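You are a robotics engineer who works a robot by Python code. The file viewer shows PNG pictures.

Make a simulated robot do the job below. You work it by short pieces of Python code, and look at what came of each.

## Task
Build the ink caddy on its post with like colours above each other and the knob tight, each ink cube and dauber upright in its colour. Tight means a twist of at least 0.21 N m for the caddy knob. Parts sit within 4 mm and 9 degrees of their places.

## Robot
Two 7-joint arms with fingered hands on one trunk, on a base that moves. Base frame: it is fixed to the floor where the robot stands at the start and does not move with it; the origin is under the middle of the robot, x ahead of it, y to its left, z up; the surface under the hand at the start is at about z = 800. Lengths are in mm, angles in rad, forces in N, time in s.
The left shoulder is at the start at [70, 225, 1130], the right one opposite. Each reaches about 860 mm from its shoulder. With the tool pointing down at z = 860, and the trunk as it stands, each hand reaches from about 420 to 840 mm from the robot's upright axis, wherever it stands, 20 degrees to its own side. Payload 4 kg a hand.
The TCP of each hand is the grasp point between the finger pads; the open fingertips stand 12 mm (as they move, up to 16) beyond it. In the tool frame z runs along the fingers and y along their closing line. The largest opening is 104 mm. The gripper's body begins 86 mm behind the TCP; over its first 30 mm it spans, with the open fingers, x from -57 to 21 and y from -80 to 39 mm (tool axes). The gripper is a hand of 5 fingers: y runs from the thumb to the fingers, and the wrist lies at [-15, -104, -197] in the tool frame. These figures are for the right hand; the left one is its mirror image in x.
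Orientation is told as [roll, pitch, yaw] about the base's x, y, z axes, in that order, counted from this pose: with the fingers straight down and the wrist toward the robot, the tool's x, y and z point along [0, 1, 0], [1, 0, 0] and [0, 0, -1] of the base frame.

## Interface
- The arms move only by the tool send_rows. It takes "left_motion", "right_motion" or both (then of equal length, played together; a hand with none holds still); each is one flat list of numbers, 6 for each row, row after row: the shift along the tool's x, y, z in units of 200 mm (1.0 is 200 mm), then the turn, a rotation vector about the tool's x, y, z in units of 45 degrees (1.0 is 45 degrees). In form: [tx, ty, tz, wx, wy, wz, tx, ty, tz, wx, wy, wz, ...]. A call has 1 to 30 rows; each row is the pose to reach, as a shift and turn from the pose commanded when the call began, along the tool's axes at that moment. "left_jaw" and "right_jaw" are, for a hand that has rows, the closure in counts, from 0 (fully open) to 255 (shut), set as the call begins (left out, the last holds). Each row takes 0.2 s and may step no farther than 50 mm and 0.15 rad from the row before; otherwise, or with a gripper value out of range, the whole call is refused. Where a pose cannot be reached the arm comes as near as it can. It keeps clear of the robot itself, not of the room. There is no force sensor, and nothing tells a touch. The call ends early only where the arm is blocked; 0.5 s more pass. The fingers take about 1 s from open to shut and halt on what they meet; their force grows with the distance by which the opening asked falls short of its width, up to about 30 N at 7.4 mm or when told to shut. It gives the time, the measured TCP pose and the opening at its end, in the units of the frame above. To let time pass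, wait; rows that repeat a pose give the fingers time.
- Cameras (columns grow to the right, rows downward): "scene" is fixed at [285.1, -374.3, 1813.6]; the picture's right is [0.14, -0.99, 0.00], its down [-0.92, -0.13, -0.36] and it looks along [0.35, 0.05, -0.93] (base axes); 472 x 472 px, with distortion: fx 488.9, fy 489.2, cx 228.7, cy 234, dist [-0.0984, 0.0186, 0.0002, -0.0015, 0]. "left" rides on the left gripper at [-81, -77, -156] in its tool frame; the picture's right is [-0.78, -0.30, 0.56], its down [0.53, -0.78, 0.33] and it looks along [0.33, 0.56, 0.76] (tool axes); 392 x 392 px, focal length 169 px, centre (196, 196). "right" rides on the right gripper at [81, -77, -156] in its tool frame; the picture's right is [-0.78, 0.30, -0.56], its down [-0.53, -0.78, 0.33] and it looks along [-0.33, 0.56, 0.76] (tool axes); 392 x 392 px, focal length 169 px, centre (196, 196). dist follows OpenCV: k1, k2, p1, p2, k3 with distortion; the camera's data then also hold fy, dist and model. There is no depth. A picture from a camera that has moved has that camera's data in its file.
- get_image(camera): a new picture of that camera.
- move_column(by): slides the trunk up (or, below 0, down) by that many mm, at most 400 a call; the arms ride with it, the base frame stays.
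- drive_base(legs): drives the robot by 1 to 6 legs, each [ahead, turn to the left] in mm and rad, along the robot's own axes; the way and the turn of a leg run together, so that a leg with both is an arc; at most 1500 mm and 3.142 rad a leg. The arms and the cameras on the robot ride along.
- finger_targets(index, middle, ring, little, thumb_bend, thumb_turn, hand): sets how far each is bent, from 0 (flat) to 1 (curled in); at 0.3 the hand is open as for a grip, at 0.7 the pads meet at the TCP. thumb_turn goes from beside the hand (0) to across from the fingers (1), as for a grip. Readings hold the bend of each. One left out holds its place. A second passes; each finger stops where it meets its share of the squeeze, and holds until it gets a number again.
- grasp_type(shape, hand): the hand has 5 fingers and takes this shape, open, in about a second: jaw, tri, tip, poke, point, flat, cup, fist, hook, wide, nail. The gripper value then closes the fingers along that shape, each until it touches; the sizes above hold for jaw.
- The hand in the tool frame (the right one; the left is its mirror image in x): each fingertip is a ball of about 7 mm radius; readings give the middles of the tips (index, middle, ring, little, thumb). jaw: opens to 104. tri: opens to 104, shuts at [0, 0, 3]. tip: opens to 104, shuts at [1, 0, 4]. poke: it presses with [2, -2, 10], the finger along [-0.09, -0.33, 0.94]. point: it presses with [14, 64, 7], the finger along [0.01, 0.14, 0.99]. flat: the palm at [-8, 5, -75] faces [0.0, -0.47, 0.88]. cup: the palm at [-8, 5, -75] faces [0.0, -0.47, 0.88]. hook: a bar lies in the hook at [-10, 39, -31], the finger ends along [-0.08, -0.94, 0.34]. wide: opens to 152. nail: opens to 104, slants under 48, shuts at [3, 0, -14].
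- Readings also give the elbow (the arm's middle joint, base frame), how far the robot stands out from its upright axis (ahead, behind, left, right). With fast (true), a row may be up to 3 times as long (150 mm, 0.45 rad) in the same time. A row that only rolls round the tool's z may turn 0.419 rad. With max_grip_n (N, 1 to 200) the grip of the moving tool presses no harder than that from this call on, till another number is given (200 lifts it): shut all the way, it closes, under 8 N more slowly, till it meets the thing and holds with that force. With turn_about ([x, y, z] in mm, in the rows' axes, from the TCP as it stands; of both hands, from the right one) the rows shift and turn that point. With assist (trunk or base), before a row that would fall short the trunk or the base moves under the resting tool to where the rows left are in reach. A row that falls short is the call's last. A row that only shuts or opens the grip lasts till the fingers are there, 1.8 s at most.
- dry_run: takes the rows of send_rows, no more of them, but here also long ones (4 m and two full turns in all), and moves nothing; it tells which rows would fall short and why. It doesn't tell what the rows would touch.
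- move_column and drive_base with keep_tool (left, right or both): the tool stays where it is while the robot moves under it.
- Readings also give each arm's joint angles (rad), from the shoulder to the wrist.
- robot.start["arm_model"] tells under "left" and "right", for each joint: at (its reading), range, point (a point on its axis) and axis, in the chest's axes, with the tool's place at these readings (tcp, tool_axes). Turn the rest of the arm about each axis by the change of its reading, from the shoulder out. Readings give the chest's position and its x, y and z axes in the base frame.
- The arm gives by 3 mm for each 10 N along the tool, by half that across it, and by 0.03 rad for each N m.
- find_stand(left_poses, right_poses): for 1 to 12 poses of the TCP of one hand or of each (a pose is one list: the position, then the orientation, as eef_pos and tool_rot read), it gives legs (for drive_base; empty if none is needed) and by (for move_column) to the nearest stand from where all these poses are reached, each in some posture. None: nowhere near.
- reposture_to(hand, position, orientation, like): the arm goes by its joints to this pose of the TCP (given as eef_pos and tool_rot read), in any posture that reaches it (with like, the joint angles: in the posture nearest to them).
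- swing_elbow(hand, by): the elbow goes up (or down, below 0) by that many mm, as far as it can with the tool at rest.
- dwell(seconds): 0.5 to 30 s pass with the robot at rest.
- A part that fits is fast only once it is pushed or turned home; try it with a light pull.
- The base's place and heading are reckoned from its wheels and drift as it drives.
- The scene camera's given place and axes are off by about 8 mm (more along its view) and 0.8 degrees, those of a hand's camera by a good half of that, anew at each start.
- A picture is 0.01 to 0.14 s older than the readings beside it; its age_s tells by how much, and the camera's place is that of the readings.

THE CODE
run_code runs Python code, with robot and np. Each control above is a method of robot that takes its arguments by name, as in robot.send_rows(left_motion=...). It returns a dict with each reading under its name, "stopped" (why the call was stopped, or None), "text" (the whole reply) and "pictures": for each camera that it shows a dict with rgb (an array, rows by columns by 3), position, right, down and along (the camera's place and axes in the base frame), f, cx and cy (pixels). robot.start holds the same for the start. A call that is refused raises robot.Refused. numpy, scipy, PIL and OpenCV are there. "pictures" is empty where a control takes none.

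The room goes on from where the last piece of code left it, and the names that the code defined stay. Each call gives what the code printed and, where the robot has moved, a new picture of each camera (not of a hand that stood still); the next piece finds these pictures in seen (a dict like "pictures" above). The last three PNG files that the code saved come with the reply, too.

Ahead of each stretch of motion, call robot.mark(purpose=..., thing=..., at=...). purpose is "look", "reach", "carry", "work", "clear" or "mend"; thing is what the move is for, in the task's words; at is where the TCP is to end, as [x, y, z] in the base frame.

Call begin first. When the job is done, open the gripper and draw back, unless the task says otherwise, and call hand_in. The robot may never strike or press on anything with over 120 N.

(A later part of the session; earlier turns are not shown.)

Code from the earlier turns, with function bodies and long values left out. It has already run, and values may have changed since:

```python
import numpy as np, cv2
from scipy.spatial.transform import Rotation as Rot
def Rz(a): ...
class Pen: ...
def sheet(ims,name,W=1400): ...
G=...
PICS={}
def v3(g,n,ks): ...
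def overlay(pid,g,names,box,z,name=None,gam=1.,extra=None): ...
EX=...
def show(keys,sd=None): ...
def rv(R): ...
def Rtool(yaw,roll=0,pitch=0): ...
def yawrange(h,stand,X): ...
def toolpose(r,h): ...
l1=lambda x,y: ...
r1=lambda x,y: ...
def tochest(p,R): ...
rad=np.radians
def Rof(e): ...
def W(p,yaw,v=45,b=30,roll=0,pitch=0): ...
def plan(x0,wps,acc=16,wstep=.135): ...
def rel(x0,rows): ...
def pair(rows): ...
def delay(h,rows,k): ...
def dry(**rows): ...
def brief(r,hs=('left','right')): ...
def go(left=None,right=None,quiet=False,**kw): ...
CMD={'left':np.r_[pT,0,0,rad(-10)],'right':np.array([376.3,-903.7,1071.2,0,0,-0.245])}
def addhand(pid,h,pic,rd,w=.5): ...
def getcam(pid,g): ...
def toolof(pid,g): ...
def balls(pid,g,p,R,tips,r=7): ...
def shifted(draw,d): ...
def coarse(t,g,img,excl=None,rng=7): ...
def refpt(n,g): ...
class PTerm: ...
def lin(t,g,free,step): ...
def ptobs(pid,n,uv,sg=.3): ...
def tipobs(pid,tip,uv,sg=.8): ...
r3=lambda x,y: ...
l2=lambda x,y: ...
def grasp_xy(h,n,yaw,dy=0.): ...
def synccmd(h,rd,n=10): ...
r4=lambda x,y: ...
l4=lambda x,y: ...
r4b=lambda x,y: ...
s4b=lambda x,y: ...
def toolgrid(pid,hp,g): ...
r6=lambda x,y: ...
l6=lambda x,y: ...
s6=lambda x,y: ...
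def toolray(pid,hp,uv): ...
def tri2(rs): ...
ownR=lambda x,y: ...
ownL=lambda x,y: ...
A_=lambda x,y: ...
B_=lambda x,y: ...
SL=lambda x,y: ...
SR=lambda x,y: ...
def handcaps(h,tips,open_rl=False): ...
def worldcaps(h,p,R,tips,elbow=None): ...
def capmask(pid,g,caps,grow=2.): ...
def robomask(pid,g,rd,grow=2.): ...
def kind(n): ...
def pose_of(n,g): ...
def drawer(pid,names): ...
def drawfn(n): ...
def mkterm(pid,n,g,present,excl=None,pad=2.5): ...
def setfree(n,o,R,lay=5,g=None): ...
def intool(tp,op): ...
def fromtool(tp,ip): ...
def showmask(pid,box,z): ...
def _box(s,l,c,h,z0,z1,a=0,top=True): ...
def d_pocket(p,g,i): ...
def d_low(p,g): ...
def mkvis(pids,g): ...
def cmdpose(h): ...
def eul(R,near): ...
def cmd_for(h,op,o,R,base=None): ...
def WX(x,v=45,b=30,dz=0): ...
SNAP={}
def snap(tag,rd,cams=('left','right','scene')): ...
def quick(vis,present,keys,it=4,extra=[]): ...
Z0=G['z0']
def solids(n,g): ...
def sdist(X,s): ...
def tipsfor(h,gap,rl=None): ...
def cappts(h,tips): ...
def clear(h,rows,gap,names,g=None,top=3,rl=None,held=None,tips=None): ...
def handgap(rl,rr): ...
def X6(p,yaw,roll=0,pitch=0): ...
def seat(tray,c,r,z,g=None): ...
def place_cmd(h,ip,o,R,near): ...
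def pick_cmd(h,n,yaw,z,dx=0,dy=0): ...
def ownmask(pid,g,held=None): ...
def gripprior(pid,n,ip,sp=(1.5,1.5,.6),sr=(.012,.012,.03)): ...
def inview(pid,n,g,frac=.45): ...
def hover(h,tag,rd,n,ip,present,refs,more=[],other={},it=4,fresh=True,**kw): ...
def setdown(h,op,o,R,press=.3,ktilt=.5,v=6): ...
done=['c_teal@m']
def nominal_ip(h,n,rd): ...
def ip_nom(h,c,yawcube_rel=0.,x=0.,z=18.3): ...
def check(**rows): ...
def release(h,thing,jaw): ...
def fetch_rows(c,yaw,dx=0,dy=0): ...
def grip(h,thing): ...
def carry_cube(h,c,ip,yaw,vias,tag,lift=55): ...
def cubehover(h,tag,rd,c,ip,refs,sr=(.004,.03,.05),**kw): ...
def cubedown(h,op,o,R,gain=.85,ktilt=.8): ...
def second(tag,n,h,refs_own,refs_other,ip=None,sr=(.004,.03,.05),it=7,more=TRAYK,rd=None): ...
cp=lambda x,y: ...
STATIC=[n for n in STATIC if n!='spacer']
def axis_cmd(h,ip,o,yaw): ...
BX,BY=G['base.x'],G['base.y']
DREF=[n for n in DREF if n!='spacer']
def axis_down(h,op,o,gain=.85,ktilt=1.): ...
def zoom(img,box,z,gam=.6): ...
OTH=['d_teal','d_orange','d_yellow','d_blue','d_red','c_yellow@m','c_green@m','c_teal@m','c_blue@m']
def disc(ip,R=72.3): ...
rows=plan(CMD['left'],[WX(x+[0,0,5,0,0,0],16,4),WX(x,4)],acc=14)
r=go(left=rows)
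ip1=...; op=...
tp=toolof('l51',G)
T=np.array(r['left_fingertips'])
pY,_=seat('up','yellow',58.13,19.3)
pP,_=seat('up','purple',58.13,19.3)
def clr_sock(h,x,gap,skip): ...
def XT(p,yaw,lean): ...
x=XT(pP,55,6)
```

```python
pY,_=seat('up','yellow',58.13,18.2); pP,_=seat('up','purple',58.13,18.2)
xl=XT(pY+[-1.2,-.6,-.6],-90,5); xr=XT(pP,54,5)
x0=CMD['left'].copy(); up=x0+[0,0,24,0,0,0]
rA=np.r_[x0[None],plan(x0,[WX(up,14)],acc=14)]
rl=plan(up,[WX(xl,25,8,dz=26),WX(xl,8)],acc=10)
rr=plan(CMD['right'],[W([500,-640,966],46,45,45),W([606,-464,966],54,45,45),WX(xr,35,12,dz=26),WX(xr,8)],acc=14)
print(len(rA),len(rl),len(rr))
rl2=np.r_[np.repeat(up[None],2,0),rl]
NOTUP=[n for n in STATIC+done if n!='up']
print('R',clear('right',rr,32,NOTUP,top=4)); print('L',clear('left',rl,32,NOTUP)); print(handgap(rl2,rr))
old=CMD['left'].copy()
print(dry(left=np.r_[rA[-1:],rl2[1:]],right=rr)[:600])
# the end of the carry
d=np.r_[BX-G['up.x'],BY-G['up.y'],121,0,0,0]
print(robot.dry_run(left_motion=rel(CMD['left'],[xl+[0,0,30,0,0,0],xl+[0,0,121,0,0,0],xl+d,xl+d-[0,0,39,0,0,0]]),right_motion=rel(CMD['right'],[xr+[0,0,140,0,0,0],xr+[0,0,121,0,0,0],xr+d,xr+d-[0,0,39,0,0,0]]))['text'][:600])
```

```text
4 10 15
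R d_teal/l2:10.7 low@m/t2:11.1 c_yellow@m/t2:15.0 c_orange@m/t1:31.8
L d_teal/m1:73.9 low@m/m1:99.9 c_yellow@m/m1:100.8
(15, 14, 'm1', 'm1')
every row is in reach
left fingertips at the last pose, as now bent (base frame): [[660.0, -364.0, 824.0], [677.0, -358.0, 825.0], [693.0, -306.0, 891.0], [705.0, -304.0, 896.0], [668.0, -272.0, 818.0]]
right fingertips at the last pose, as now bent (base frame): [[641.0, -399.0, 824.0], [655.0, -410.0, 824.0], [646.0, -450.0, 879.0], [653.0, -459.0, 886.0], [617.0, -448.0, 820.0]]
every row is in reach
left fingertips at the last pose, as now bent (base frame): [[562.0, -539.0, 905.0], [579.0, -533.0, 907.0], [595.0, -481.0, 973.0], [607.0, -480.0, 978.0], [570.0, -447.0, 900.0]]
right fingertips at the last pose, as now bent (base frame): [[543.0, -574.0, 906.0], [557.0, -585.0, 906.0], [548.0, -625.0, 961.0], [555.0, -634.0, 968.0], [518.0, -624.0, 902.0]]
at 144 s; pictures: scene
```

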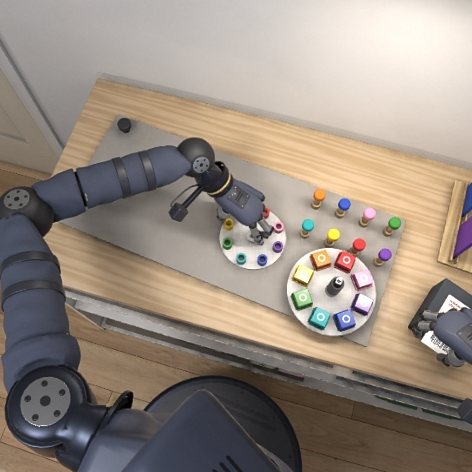

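```python
robot.mark(purpose='mend',thing='upper tray',at=[float(v) for v in xl[:3]])
r=go(left=rA,left_jaw=26,quiet=True)
rl2=np.r_[np.repeat(up[None],4,0),rl]
r=go(left=rl2,right=rr,left_jaw=176,right_jaw=176)
def twohand(tag,rd,n,ipl,refs,it=5,fresh=True,more=[],**kw):
    "both hand pictures against things that stand still; n (held by both) is fitted, too"
    if fresh: snap(tag,rd,['left','right'])
    ks=list(SNAP[tag]['ks']); nn=n+'@'+tag if n else None; K=[]; ex=[]
    if n: K=setfree(nn,*fromtool(toolof('l'+tag,G),ipl),lay=6); ex=[gripprior('l'+tag,nn,ipl,**kw)]
    vis={}
    for k in 'lr':
        pid=k+tag; EX[pid]=ownmask(pid,G)
        pres=STATIC+done
        vis[pid]=[m for m in refs if inview(pid,m,G,.3 if m[:2] in('lo','up') else .6)]+([nn] if n else [])
    sd=quick(vis,STATIC+done+([nn] if n else []),K+ks+list(more),it=it,extra=ex)
    for k,h in (('l','left'),('r','right')): print(h,'tool-cmd',toolof(k+tag,G)[0]-SNAP[tag]['cmd'][h][:3],'pic err',v3(G,'e'+k+tag,'xyz'))
    if more: show(list(more),sd)
    if n:
        op=pose_of(nn,G); print('  tray',op[0]-[BX,BY,Z0],'yaw',np.degrees(G[nn+'.a']),'tilt',np.degrees([G[nn+'.tx'],G[nn+'.ty']]))
        ips=[intool(toolof(k+tag,G),op) for k in 'lr']; print('  in tools',ips[0][0],ips[1][0]); return op,ips
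CUB=[n for n in done if n[:2]=='c_']
twohand('52',r,None,None,DREF+CUB,more=['up.x','up.y','up.a'])
for k,h,c in (('l','left','yellow'),('r','right','purple')):
    tp=toolof(k+'52',G); print(h,'socket top in tool',(seat('up',c,58.13,15)[0]-tp[0])@tp[1],'tcp z',tp[0][2]-Z0)
sheet([overlay('l52',G,['up'],(100,90,270,260),4,None,.6),overlay('r52',G,['up'],(122,90,292,260),4,None,.6)],'a.png',1500)
```

```text
t 149.0 stopped: None chest z 1131.5
  left [668.7, -316.3, 826.7] err [ 0.81 -0.65  1.66] rot err mrad [ 2.  2. -1.] gap 32.9 bend [0.58, 0.58, 0.95, 0.96, 0.57, 1.0] 
     tips [[-9.3, 23.1, 3.6], [9.7, 22.7, 4.1], [0.0, -23.8, 3.0]] q [1.3, 0.942, -1.566, 1.71, 1.883, -0.791, -0.792]
  right [632.3, -425.2, 825.2] err [-0.52  0.31 -0.44] rot err mrad [2. 6. 5.] gap 30.4 bend [0.57, 0.57, 0.95, 0.96, 0.58, 1.0] 
     tips [[8.9, 22.7, 3.7], [-9.3, 22.5, 4.5], [0.3, -23.7, 2.7]] q [0.942, 0.407, -1.121, 1.71, 1.08, -1.065, -0.091]
l52 camera-reading [1.38 1.61 0.48] [-0.3  -3.05  0.23]
r52 camera-reading [-1.79 -0.64 -0.97] [ 2.23 -0.44 -1.71]
l52:d_orange:10 l52:up:13 l52:c_teal@m:7 l52:c_blue@m:7 l52:c_yellow@m:10 l52:c_purple@m:7 l52:c_pink@m:14 l52:c_green@m:9 r52:d_pink:13 r52:d_yellow:10 r52:up:14 r52:c_yellow@m:10 r52:c_orange@m:10 r52:c_green@m:7
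left tool-cmd [0.54 0.66 1.2 ] pic err [-0.85  0.5  -0.64]
right tool-cmd [-2.03 -0.2  -0.67] pic err [-0.58 -0.15  0.28]
up.x 650.07±0.05, up.y -369.41±0.05, up.a -17.87±0.04
left socket top in tool [-0.53 -1.23  3.7 ] tcp z 18.796007279875198
right socket top in tool [-0.61  1.42  2.65] tcp z 17.53372671400234
at 149 s; pictures: scene, right, left, a.png
```

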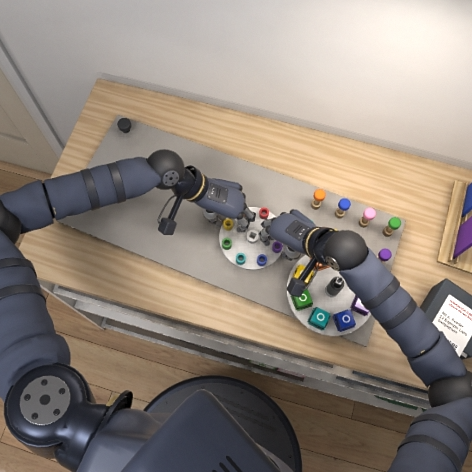

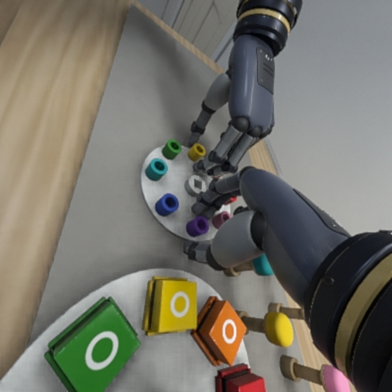

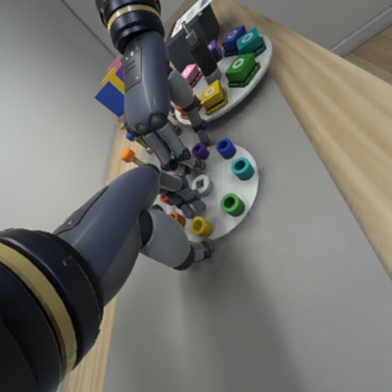

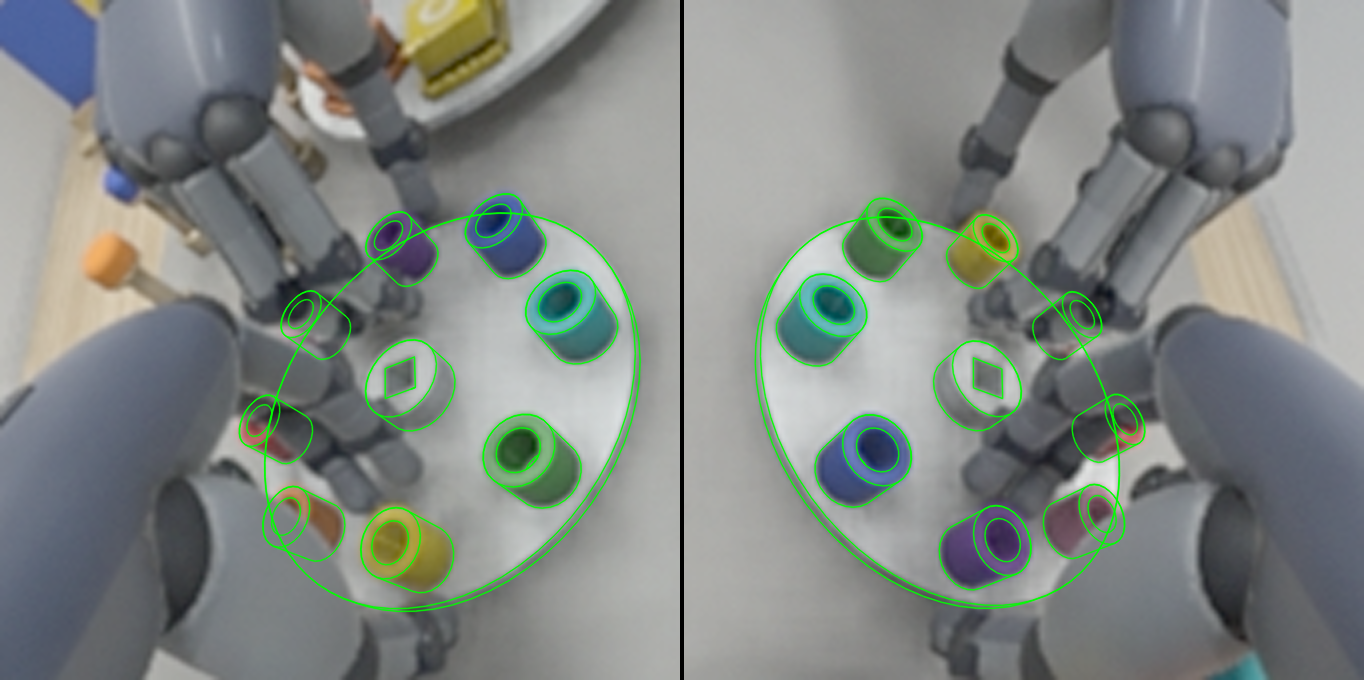

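```python
robot.mark(purpose='reach',thing='upper tray',at=[float(v) for v in CMD['left'][:3]])
r=go(left=CMD['left'][None].copy(),right=CMD['right'][None].copy(),left_jaw=255,right_jaw=255,max_grip_n=14)
twohand('53',r,None,None,DREF+CUB,more=['up.x','up.y','up.a'])
opU=pose_of('up',G); ips=[intool(toolof(k+'53',G),opU) for k in 'lr']
for k,h,c in (('l','left','yellow'),('r','right','purple')):
    tp=toolof(k+'53',G); print(h,'socket in tool',(seat('up',c,58.13,15)[0]-tp[0])@tp[1],'tcp z',tp[0][2]-Z0)
sheet([overlay('l53',G,['up'],(100,90,270,260),4,None,.6),overlay('r53',G,['up'],(122,90,292,260),4,None,.6)],'a.png',1500)
```

```text
t 151.5 stopped: None chest z 1131.5
  left [668.8, -316.1, 826.7] err [ 0.91 -0.45  1.66] rot err mrad [ 2.  2. -1.] gap 11.6 bend [0.68, 0.69, 1.0, 1.0, 0.62, 1.0] 
     tips [[-9.6, 9.5, 4.2], [8.9, 7.7, 3.6], [-0.6, -16.2, 2.6]] q [1.3, 0.942, -1.567, 1.71, 1.883, -0.791, -0.791]
  right [632.6, -425.3, 825.6] err [-0.22  0.21 -0.04] rot err mrad [2. 8. 2.] gap 9.3 bend [0.65, 0.66, 1.0, 1.0, 0.66, 1.0] 
     tips [[8.7, 12.5, 4.5], [-8.6, 12.5, 3.5], [0.4, -15.4, 3.2]] q [0.944, 0.407, -1.121, 1.71, 1.08, -1.066, -0.089]
l53 camera-reading [1.42 1.58 0.36] [ 0.06 -3.21  0.46]
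r53 camera-reading [-1.87 -0.56 -0.97] [ 2.99 -0.95  0.5 ]
l53:d_orange:11 l53:up:13 l53:c_teal@m:8 l53:c_blue@m:8 l53:c_yellow@m:12 l53:c_purple@m:9 l53:c_pink@m:18 l53:c_green@m:9 r53:d_pink:12 r53:d_yellow:10 r53:up:12 r53:c_yellow@m:10 r53:c_orange@m:9 r53:c_green@m:6
left tool-cmd [0.48 0.76 1.08] pic err [-1.02  0.44 -0.7 ]
right tool-cmd [-1.81 -0.25 -0.38] pic err [-0.63 -0.05  0.19]
up.x 650.09±0.05, up.y -369.69±0.06, up.a -17.86±0.03
left socket in tool [-0.46 -0.83  3.62] tcp z 18.68071529440158
right socket in tool [-0.6   1.12  2.91] tcp z 17.822852382651263
at 151 s; pictures: scene, right, left, a.png
```

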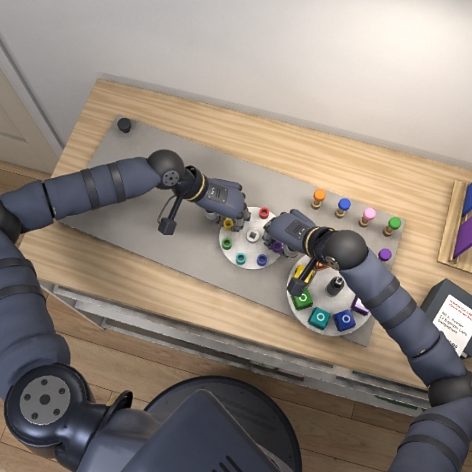

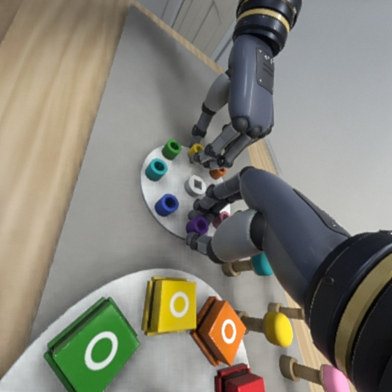

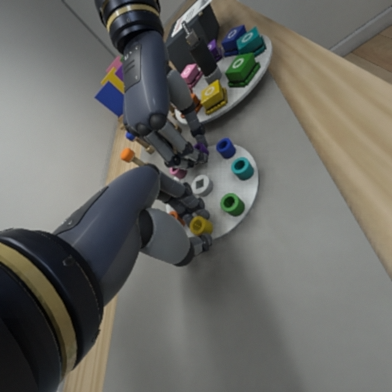

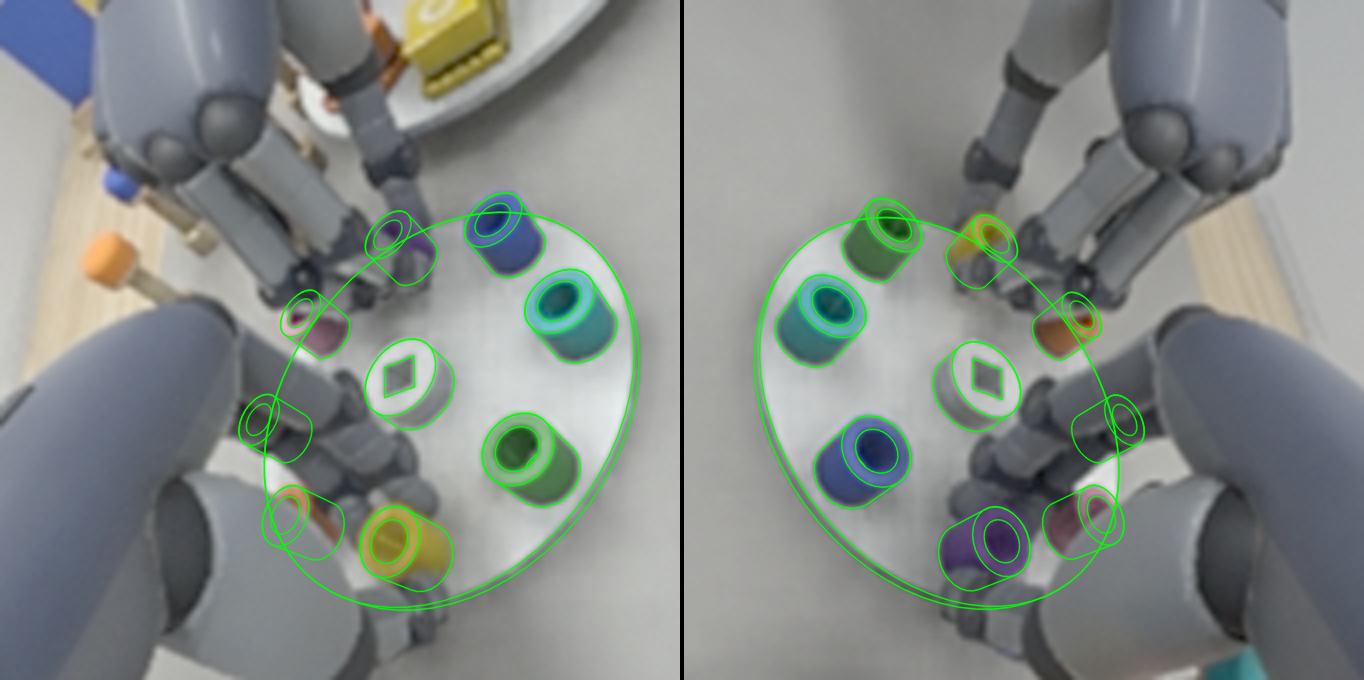

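```python
def x_of(op): return np.r_[op[0],Rot.from_matrix(op[1]).as_euler('xyz')]
def both(op,wps,acc=12):
    P=plan(x_of(op),wps,acc=acc)
    return {h:np.array([cmd_for(h,op,p[:3],Rot.from_euler('xyz',p[3:]).as_matrix()) for p in P]) for h in ('left','right')}
for L in (STATIC,DREF): L.remove('up')
rows=both(opU,[WX(x_of(opU),10,dz=22)],acc=8)
robot.mark(purpose='carry',thing='upper tray',at=[float(v) for v in rows['left'][-1][:3]+[BX-G['up.x'],BY-G['up.y'],60]])
r=go(**rows)
ips0=ips
opU,ips=twohand('54',r,'up',ips[0],DREF+CUB,it=7,sp=(3,3,3),sr=(.05,.05,.05))
print(ips0[0][0],ips0[1][0])
sheet([overlay('l54',G,['up@54'],(100,90,270,260),4,None,.6),overlay('r54',G,['up@54'],(122,90,292,260),4,None,.6)],'a.png',1500)
```

```text
t 152.8 stopped: None chest z 1131.5
  left [668.1, -316.2, 847.7] err [ 0.21 -0.55  0.66] rot err mrad [2. 2. 1.] gap 10.7 bend [0.67, 0.69, 1.0, 1.0, 0.62, 1.0] 
     tips [[-9.6, 9.5, 4.2], [9.3, 9.2, 4.4], [-0.6, -16.2, 2.6]] q [1.335, 0.958, -1.546, 1.742, 1.883, -0.827, -0.75]
  right [632.6, -426.7, 847.5] err [-0.22 -1.19 -0.14] rot err mrad [2. 5. 3.] gap 9.5 bend [0.65, 0.66, 1.0, 1.0, 0.66, 1.0] 
     tips [[8.7, 12.5, 4.5], [-8.3, 11.7, 3.6], [0.4, -13.5, 3.3]] q [0.976, 0.408, -1.101, 1.73, 1.105, -1.103, -0.075]
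l54 camera-reading [-1.82  1.02  1.37] [-0.28 -1.74 -2.92]
r54 camera-reading [ 0.04 -0.18 -2.79] [-0.3  -0.89  1.24]
l54:c_teal@m:7 l54:c_blue@m:7 l54:c_yellow@m:12 l54:c_purple@m:6 l54:c_pink@m:9 l54:c_green@m:8 l54:up@54:12 r54:d_pink:12 r54:d_yellow:11 r54:d_blue:12 r54:c_yellow@m:13 r54:c_orange@m:9 r54:c_green@m:7 r54:up@54:14
left tool-cmd [-0.92  0.38  2.44] pic err [-0.23  0.36  1.13]
right tool-cmd [-0.74 -1.85 -0.76] pic err [-0.52 -0.54  0.8 ]
  tray [ 97.73 174.99  22.72] yaw -16.25455886237565 tilt [ 0.77 -0.2 ]
  in tools [-16.96  53.4   23.86] [18.39 55.18 21.33]
[-18.43  52.98  23.23] [17.2  55.11 22.2 ]
at 153 s; pictures: scene, right, left, a.png
```

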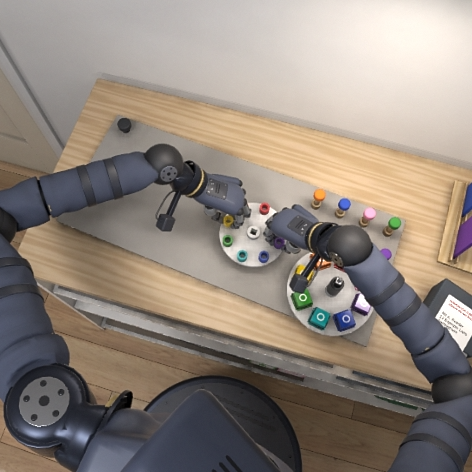

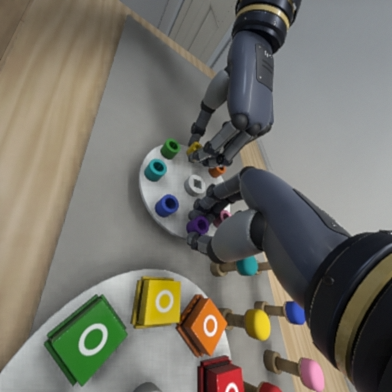

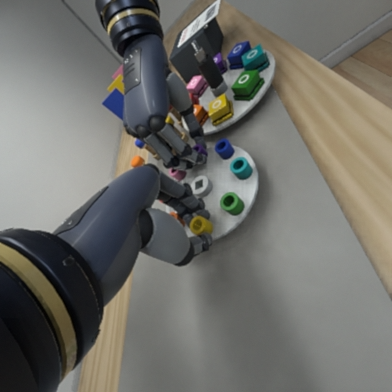

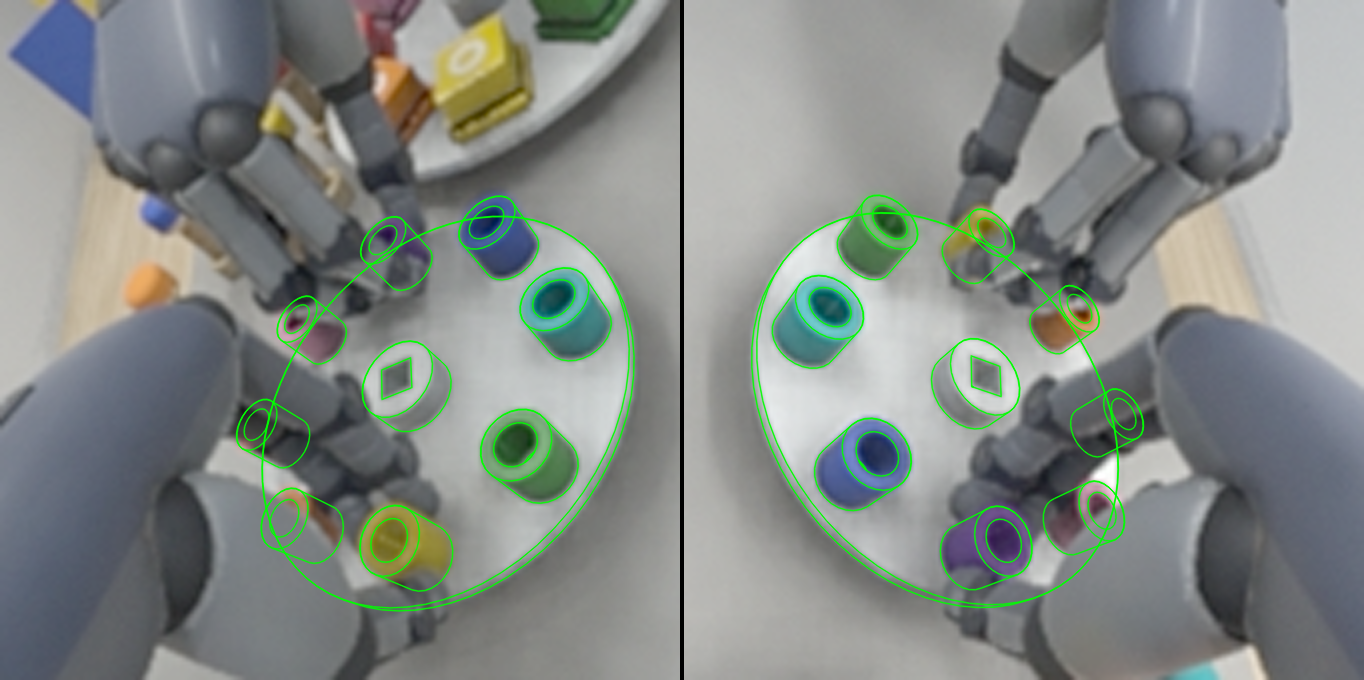

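```python
AP=-18.4
xa=x_of(opU); xe=np.r_[BX,BY,Z0+119,0,0,rad(AP)]; xm=xe.copy(); xm[:3]=[xa[0]-22,xa[1]-38,Z0+124]
rows=both(opU,[WX(xm,30,55),WX(xe+[6,10,5,0,0,0],30,10),WX(xe,12)],acc=9)
print(len(rows['left']))
print('L',clear('left',rows['left'],14,STATIC+done,held=disc(ips[0]))); print('R',clear('right',rows['right'],14,STATIC+done))
print(dry(**rows)[:60])
robot.mark(purpose='carry',thing='upper tray',at=[float(v) for v in rows['left'][-1][:3]-[0,0,37]])
r=go(**rows)
REF2=DREF+CUB+['low@m']
opU,ips=twohand('55',r,'up',ips[0],REF2,it=7,sp=(3,3,3),sr=(.05,.05,.05))
sheet([overlay('l55',G,['low@m','spacer@m','post','up@55']+CUB,(100,100,340,340),3,None,.6),overlay('r55',G,['low@m','spacer@m','post','up@55']+CUB,(52,100,292,340),3,None,.6)],'a.png',1500)
```

```text
12
L post/held:11.2 d_teal/held:16.0 low@m/held:32.5
R post/t3:20.0 c_yellow@m/t2:27.7 d_teal/l2:30.9
every row is in reach
left fingertips at the last pose, as n
t 155.7 stopped: None chest z 1131.2
  left [573.9, -491.4, 940.6] err [ 1.64 -0.28 -1.91] rot err mrad [0. 4. 1.] gap 12.3 bend [0.68, 0.69, 1.0, 1.0, 0.62, 1.0] 
     tips [[-9.6, 9.5, 4.2], [9.0, 8.4, 3.6], [0.9, -16.5, 2.0]] q [1.595, 0.56, -1.614, 1.878, 1.628, -0.796, -0.065]
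  right [533.4, -599.9, 943.7] err [ 0.29 -0.33 -1.01] rot err mrad [ 0.  2. -0.] gap 9.5 bend [0.66, 0.67, 1.0, 1.0, 0.65, 1.0] 
     tips [[8.7, 10.4, 5.5], [-8.3, 11.7, 3.6], [0.4, -13.5, 3.3]] q [0.96, 0.988, -0.82, 2.108, 1.52, -1.211, -0.187]
l55 camera-reading [ 0.71  1.7  -0.45] [ 2.8  -0.24  1.4 ]
r55 camera-reading [ 0.52 -1.19  0.08] [-0.7  -0.91  0.1 ]
l55:d_teal:11 l55:d_orange:10 l55:c_teal@m:7 l55:c_blue@m:7 l55:c_yellow@m:9 l55:c_purple@m:6 l55:c_pink@m:6 l55:c_green@m:7 l55:low@m:9 l55:up@55:13 r55:d_teal:10 r55:c_teal@m:5 r55:c_blue@m:7 r55:c_yellow@m:9 r55:c_orange@m:6 r55:c_purple@m:5 r55:c_green@m:8 r55:low@m:10 r55:up@55:14
left tool-cmd [ 1.55 -0.21 -1.65] pic err [-0.41 -0.65  0.43]
right tool-cmd [-0.77 -0.62 -0.07] pic err [-1.29  0.28  0.93]
  tray [  1.51   0.05 117.38] yaw -19.93068765681837 tilt [-2.09 -0.63]
  in tools [-17.75  53.1   21.17] [17.   54.84 23.65]
at 156 s; pictures: scene, right, left, a.png
```

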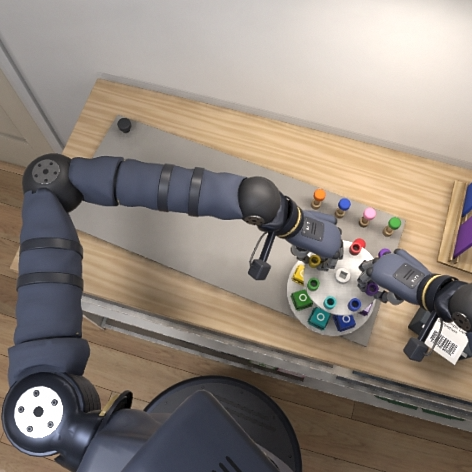

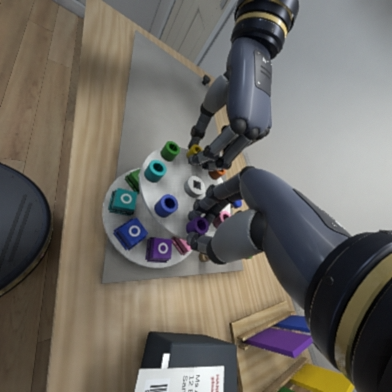

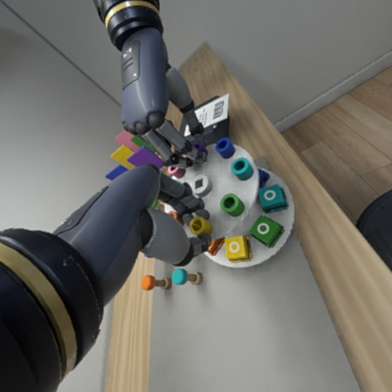

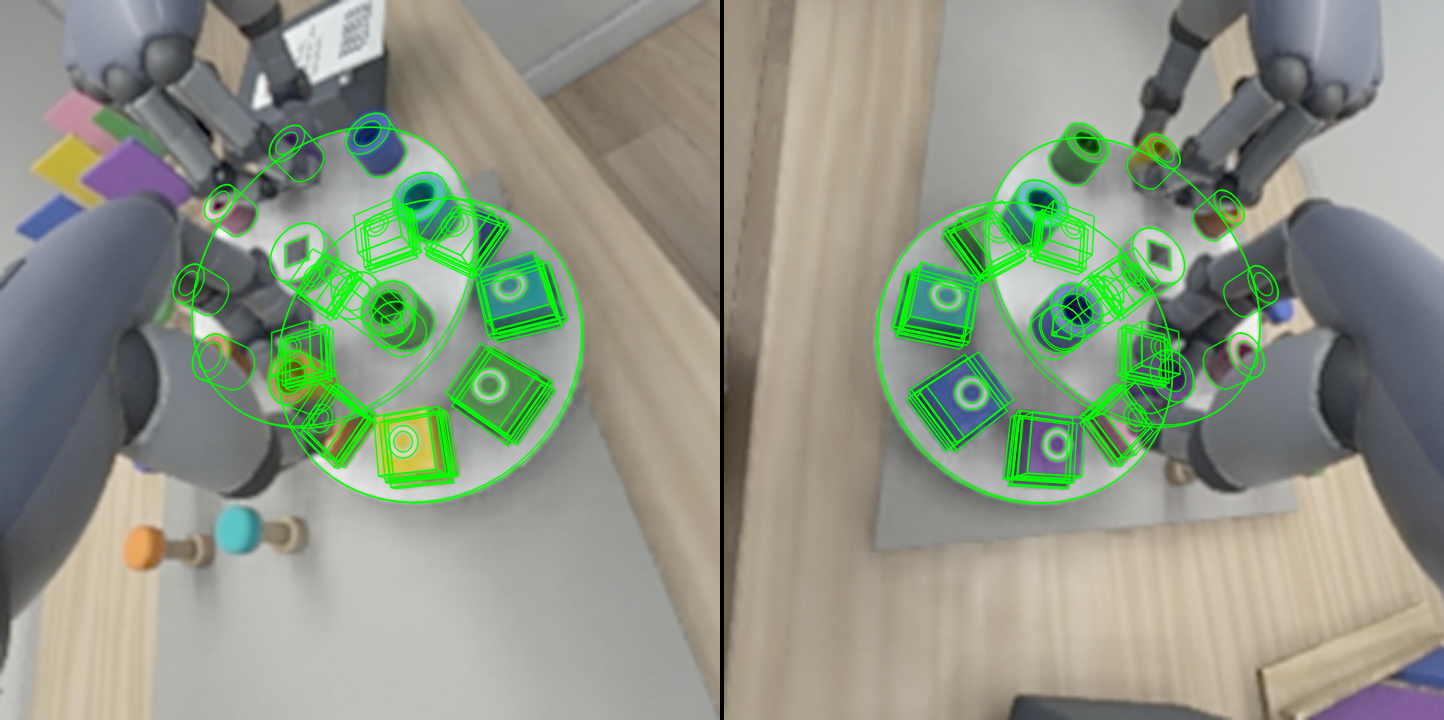

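```python
def toward(op,z,gain=.85,a=None):
    x=x_of(op); t=np.r_[BX,BY,Z0+z,0,0,rad(AP if a is None else a)]; y=x+gain*(t-x); y[2]=t[2]; return y
xe=toward(opU,100.5); xm=xe.copy(); xm[2]=Z0+114
rows=both(opU,[WX(xm,3,1),WX(xe,6)],acc=8); print(len(rows['left']))
r=go(**rows)
opU,ips=twohand('56',r,'up',ips[0],REF2,it=7,sp=(3,3,3),sr=(.05,.05,.05))
sheet([overlay('l56',G,['up@56','post'],(170,155,230,215),8,None,.8),overlay('r56',G,['up@56','post'],(162,155,222,215),8,None,.8),zoom(PICS['l56']['img'],(170,155,230,215),8,.8),zoom(PICS['r56']['img'],(162,155,222,215),8,.8)],'a.png',1000)
```

```text
7
t 157.9 stopped: None chest z 1131.5
  left [571.2, -492.0, 927.2] err [ 1.28 -0.67  0.07] rot err mrad [ 1. -2. -2.] gap 11.3 bend [0.68, 0.69, 1.0, 1.0, 0.62, 1.0] 
     tips [[-8.8, 8.7, 4.4], [9.0, 8.4, 3.6], [0.9, -16.5, 2.0]] q [1.585, 0.546, -1.635, 1.88, 1.59, -0.796, -0.017]
  right [531.7, -600.8, 925.8] err [-1.55 -0.14 -0.54] rot err mrad [-2.  1.  1.] gap 9.1 bend [0.66, 0.67, 1.0, 1.0, 0.65, 1.0] 
     tips [[9.6, 12.1, 4.9], [-7.8, 11.7, 3.2], [1.1, -14.8, 2.5]] q [0.901, 1.002, -0.82, 2.087, 1.545, -1.162, -0.26]
l56 camera-reading [-0.69  0.61  0.2 ] [ 0.92  2.19 -1.81]
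r56 camera-reading [-0.75 -0.8  -0.77] [0.48 0.77 1.25]
l56:d_teal:11 l56:d_orange:9 l56:c_teal@m:9 l56:c_blue@m:11 l56:c_yellow@m:7 l56:c_purple@m:8 l56:c_pink@m:7 l56:c_green@m:6 l56:low@m:10 l56:up@56:15 r56:d_teal:10 r56:c_teal@m:5 r56:c_blue@m:7 r56:c_yellow@m:6 r56:c_orange@m:9 r56:c_purple@m:6 r56:c_green@m:13 r56:low@m:10 r56:up@56:16
left tool-cmd [ 0.83 -0.3   0.66] pic err [-0.23  0.07  0.43]
right tool-cmd [-2.38 -0.68 -0.08] pic err [-0.49 -0.09  0.83]
  tray [ -1.35  -0.28 101.56] yaw -19.395422122338367 tilt [0.37 0.11]
  in tools [-18.45  53.03  22.84] [16.68 54.82 22.57]
at 158 s; pictures: scene, right, left, a.png
```

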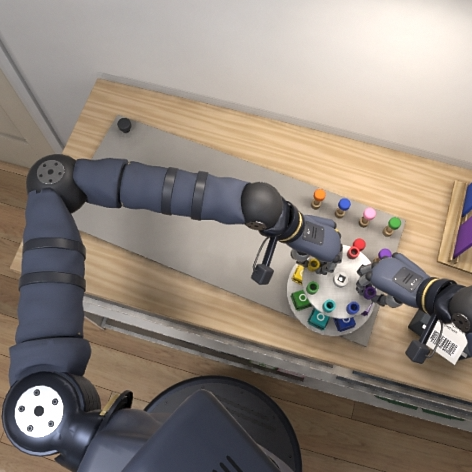

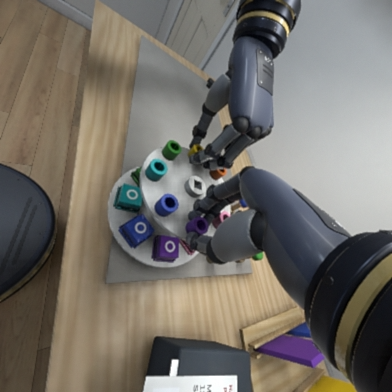

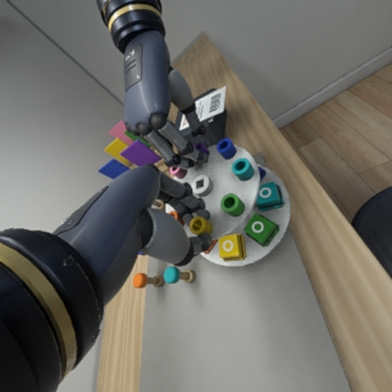

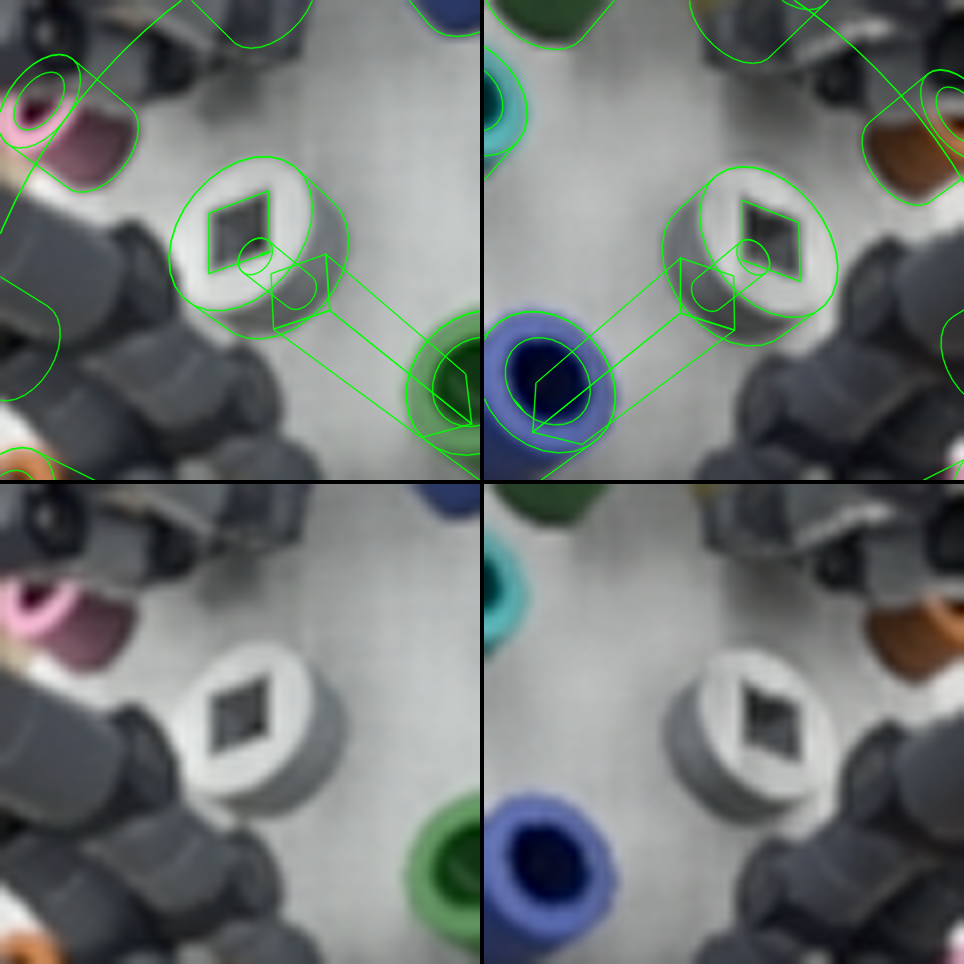

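```python
xe=toward(opU,92.5,.85); xm=xe.copy(); xm[2]=Z0+98.5
rows=both(opU,[WX(xm,1.5,.5),WX(xe,2.5)],acc=6); print(len(rows['left']))
r=go(**rows)
opU,ips=twohand('57',r,'up',ips[0],REF2,it=7,sp=(3,3,3),sr=(.05,.05,.05))
sheet([overlay('l57',G,['up@57','post'],(170,155,230,215),8,None,.8),overlay('r57',G,['up@57','post'],(162,155,222,215),8,None,.8),zoom(PICS['l57']['img'],(170,155,230,215),8,.8),zoom(PICS['r57']['img'],(162,155,222,215),8,.8)],'a.png',1000)
```

```text
7
t 160.2 stopped: None chest z 1131.4
  left [569.5, -490.9, 919.8] err [-0.73 -0.18  2.  ] rot err mrad [ 2.  1. -1.] gap 12.1 bend [0.68, 0.69, 1.0, 1.0, 0.62, 1.0] 
     tips [[-9.2, 10.9, 4.4], [9.0, 8.4, 3.6], [-0.3, -16.9, 1.5]] q [1.571, 0.552, -1.646, 1.89, 1.55, -0.778, 0.014]
  right [536.4, -601.2, 916.4] err [ 1.22 -0.61 -1.15] rot err mrad [ 5. -3. -2.] gap 9.0 bend [0.66, 0.67, 1.0, 1.0, 0.66, 1.0] 
     tips [[8.3, 11.1, 4.3], [-8.9, 12.1, 3.3], [0.2, -13.8, 3.6]] q [0.89, 0.991, -0.829, 2.068, 1.539, -1.155, -0.286]
l57 camera-reading [ 0.69  0.29 -1.05] [-0.13  2.72  0.98]
r57 camera-reading [-2.34 -0.08 -0.54] [-2.08 -0.56 -2.13]
l57:d_teal:9 l57:d_orange:20 l57:c_teal@m:9 l57:c_blue@m:10 l57:c_yellow@m:7 l57:c_purple@m:7 l57:c_pink@m:15 l57:c_green@m:6 l57:low@m:9 l57:up@57:14 r57:d_teal:12 r57:c_teal@m:5 r57:c_blue@m:6 r57:c_yellow@m:10 r57:c_orange@m:10 r57:c_purple@m:5 r57:c_green@m:9 r57:low@m:9 r57:up@57:15
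left tool-cmd [-0.16  0.2   1.39] pic err [ 0.14  0.25 -0.13]
right tool-cmd [-1.33 -1.05  0.43] pic err [-1.35 -0.54  1.85]
  tray [-0.04  0.06 93.24] yaw -16.97918507812574 tilt [0.88 0.83]
  in tools [-17.43  53.41  22.74] [17.86 54.5  22.61]
at 160 s; pictures: scene, right, left, a.png
```

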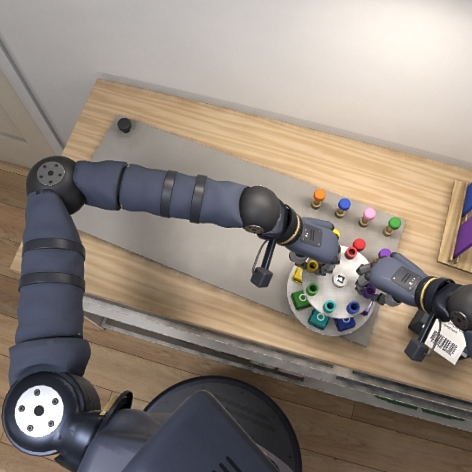

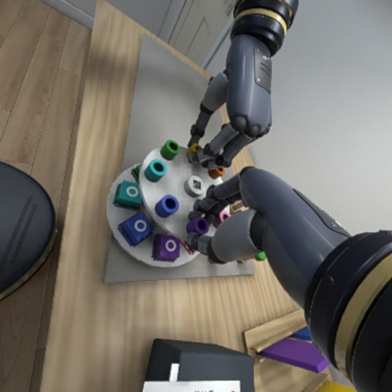

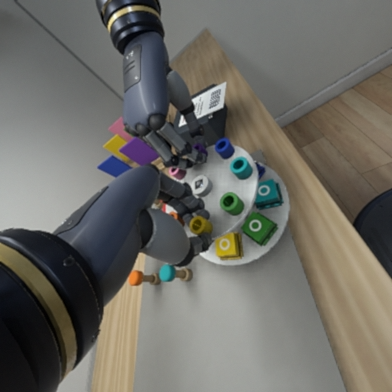

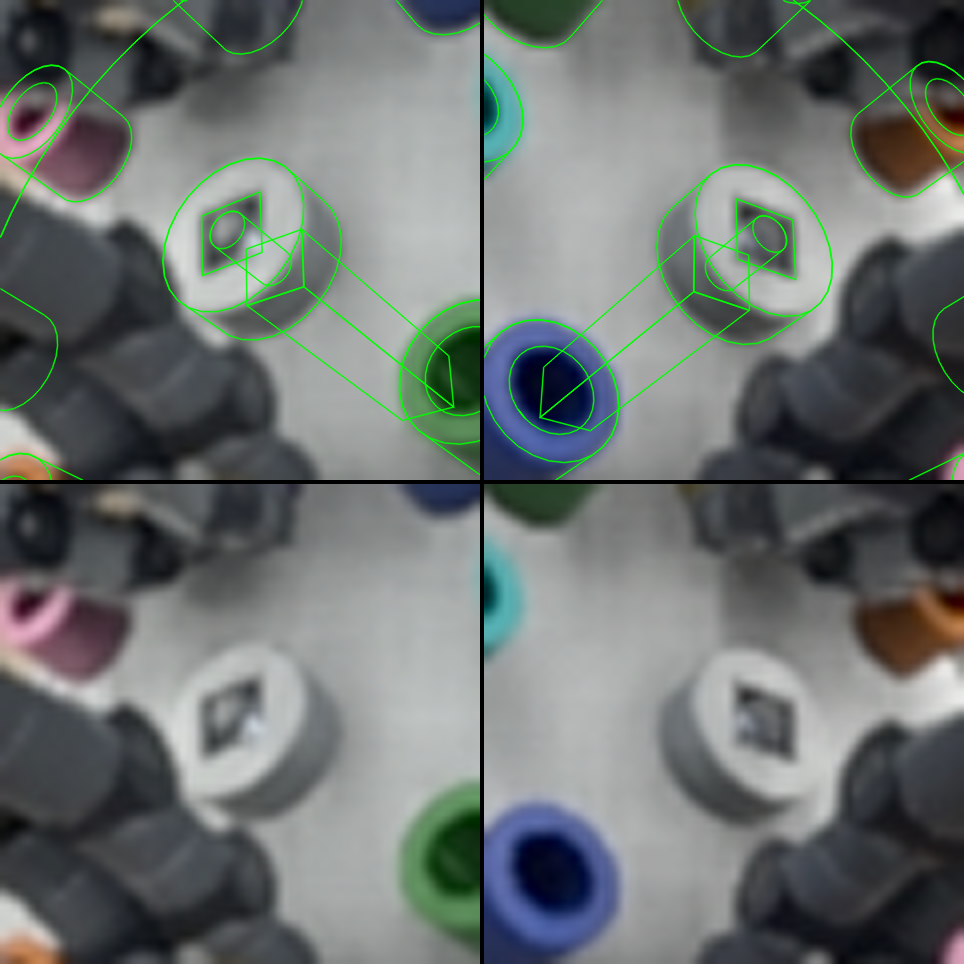

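```python
xe=toward(opU,80.8,.5)
rows=both(opU,[WX(xe,4)],acc=6); print(len(rows['left']))
robot.mark(purpose='carry',thing='upper tray',at=[float(v) for v in rows['left'][-1][:3]])
r=go(**rows)
opU,ips=twohand('58',r,'up',ips[0],REF2,it=7,sp=(3,3,3),sr=(.05,.05,.05))
sheet([overlay('l58',G,['up@58','post'],(170,155,230,215),8,None,.8),overlay('r58',G,['up@58','post'],(162,155,222,215),8,None,.8),zoom(PICS['l58']['img'],(170,155,230,215),8,.8),zoom(PICS['r58']['img'],(162,155,222,215),8,.8)],'a.png',1000)
```

```text
4
t 161.4 stopped: None chest z 1131.7
  left [570.3, -491.3, 907.9] err [-0.5  -0.46  2.83] rot err mrad [-4. -2. -1.] gap 12.2 bend [0.68, 0.69, 1.0, 1.0, 0.62, 1.0] 
     tips [[-9.2, 10.9, 4.4], [9.0, 8.4, 3.6], [-0.3, -16.9, 1.5]] q [1.543, 0.555, -1.651, 1.885, 1.536, -0.756, -0.01]
  right [535.0, -599.1, 906.2] err [0.6  1.17 0.8 ] rot err mrad [ 1. -0. -2.] gap 9.1 bend [0.66, 0.67, 1.0, 1.0, 0.66, 1.0] 
     tips [[8.3, 11.1, 4.3], [-8.9, 12.1, 3.3], [0.2, -13.8, 3.6]] q [0.867, 0.993, -0.838, 2.077, 1.503, -1.133, -0.279]
l58 camera-reading [ 0.48  1.94 -0.1 ] [-2.39  0.66  1.  ]
r58 camera-reading [-1.49 -0.72  0.64] [-0.05  1.81  0.58]
l58:d_teal:9 l58:d_orange:43 l58:c_teal@m:8 l58:c_blue@m:10 l58:c_yellow@m:8 l58:c_purple@m:9 l58:c_pink@m:26 l58:c_green@m:6 l58:low@m:11 l58:up@58:16 r58:d_teal:20 r58:c_teal@m:6 r58:c_blue@m:5 r58:c_yellow@m:13 r58:c_orange@m:25 r58:c_purple@m:6 r58:c_green@m:12 r58:low@m:12 r58:up@58:17
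left tool-cmd [-0.47  0.55  3.74] pic err [-0.21 -0.04  1.  ]
right tool-cmd [-0.93 -0.63  3.22] pic err [-0.85 -1.43  2.05]
  tray [ 0.05  0.47 83.63] yaw -17.21936451302681 tilt [0.19 0.08]
  in tools [-16.99  53.29  22.39] [18.   54.47 22.33]
at 161 s; pictures: scene, right, left, a.png
```

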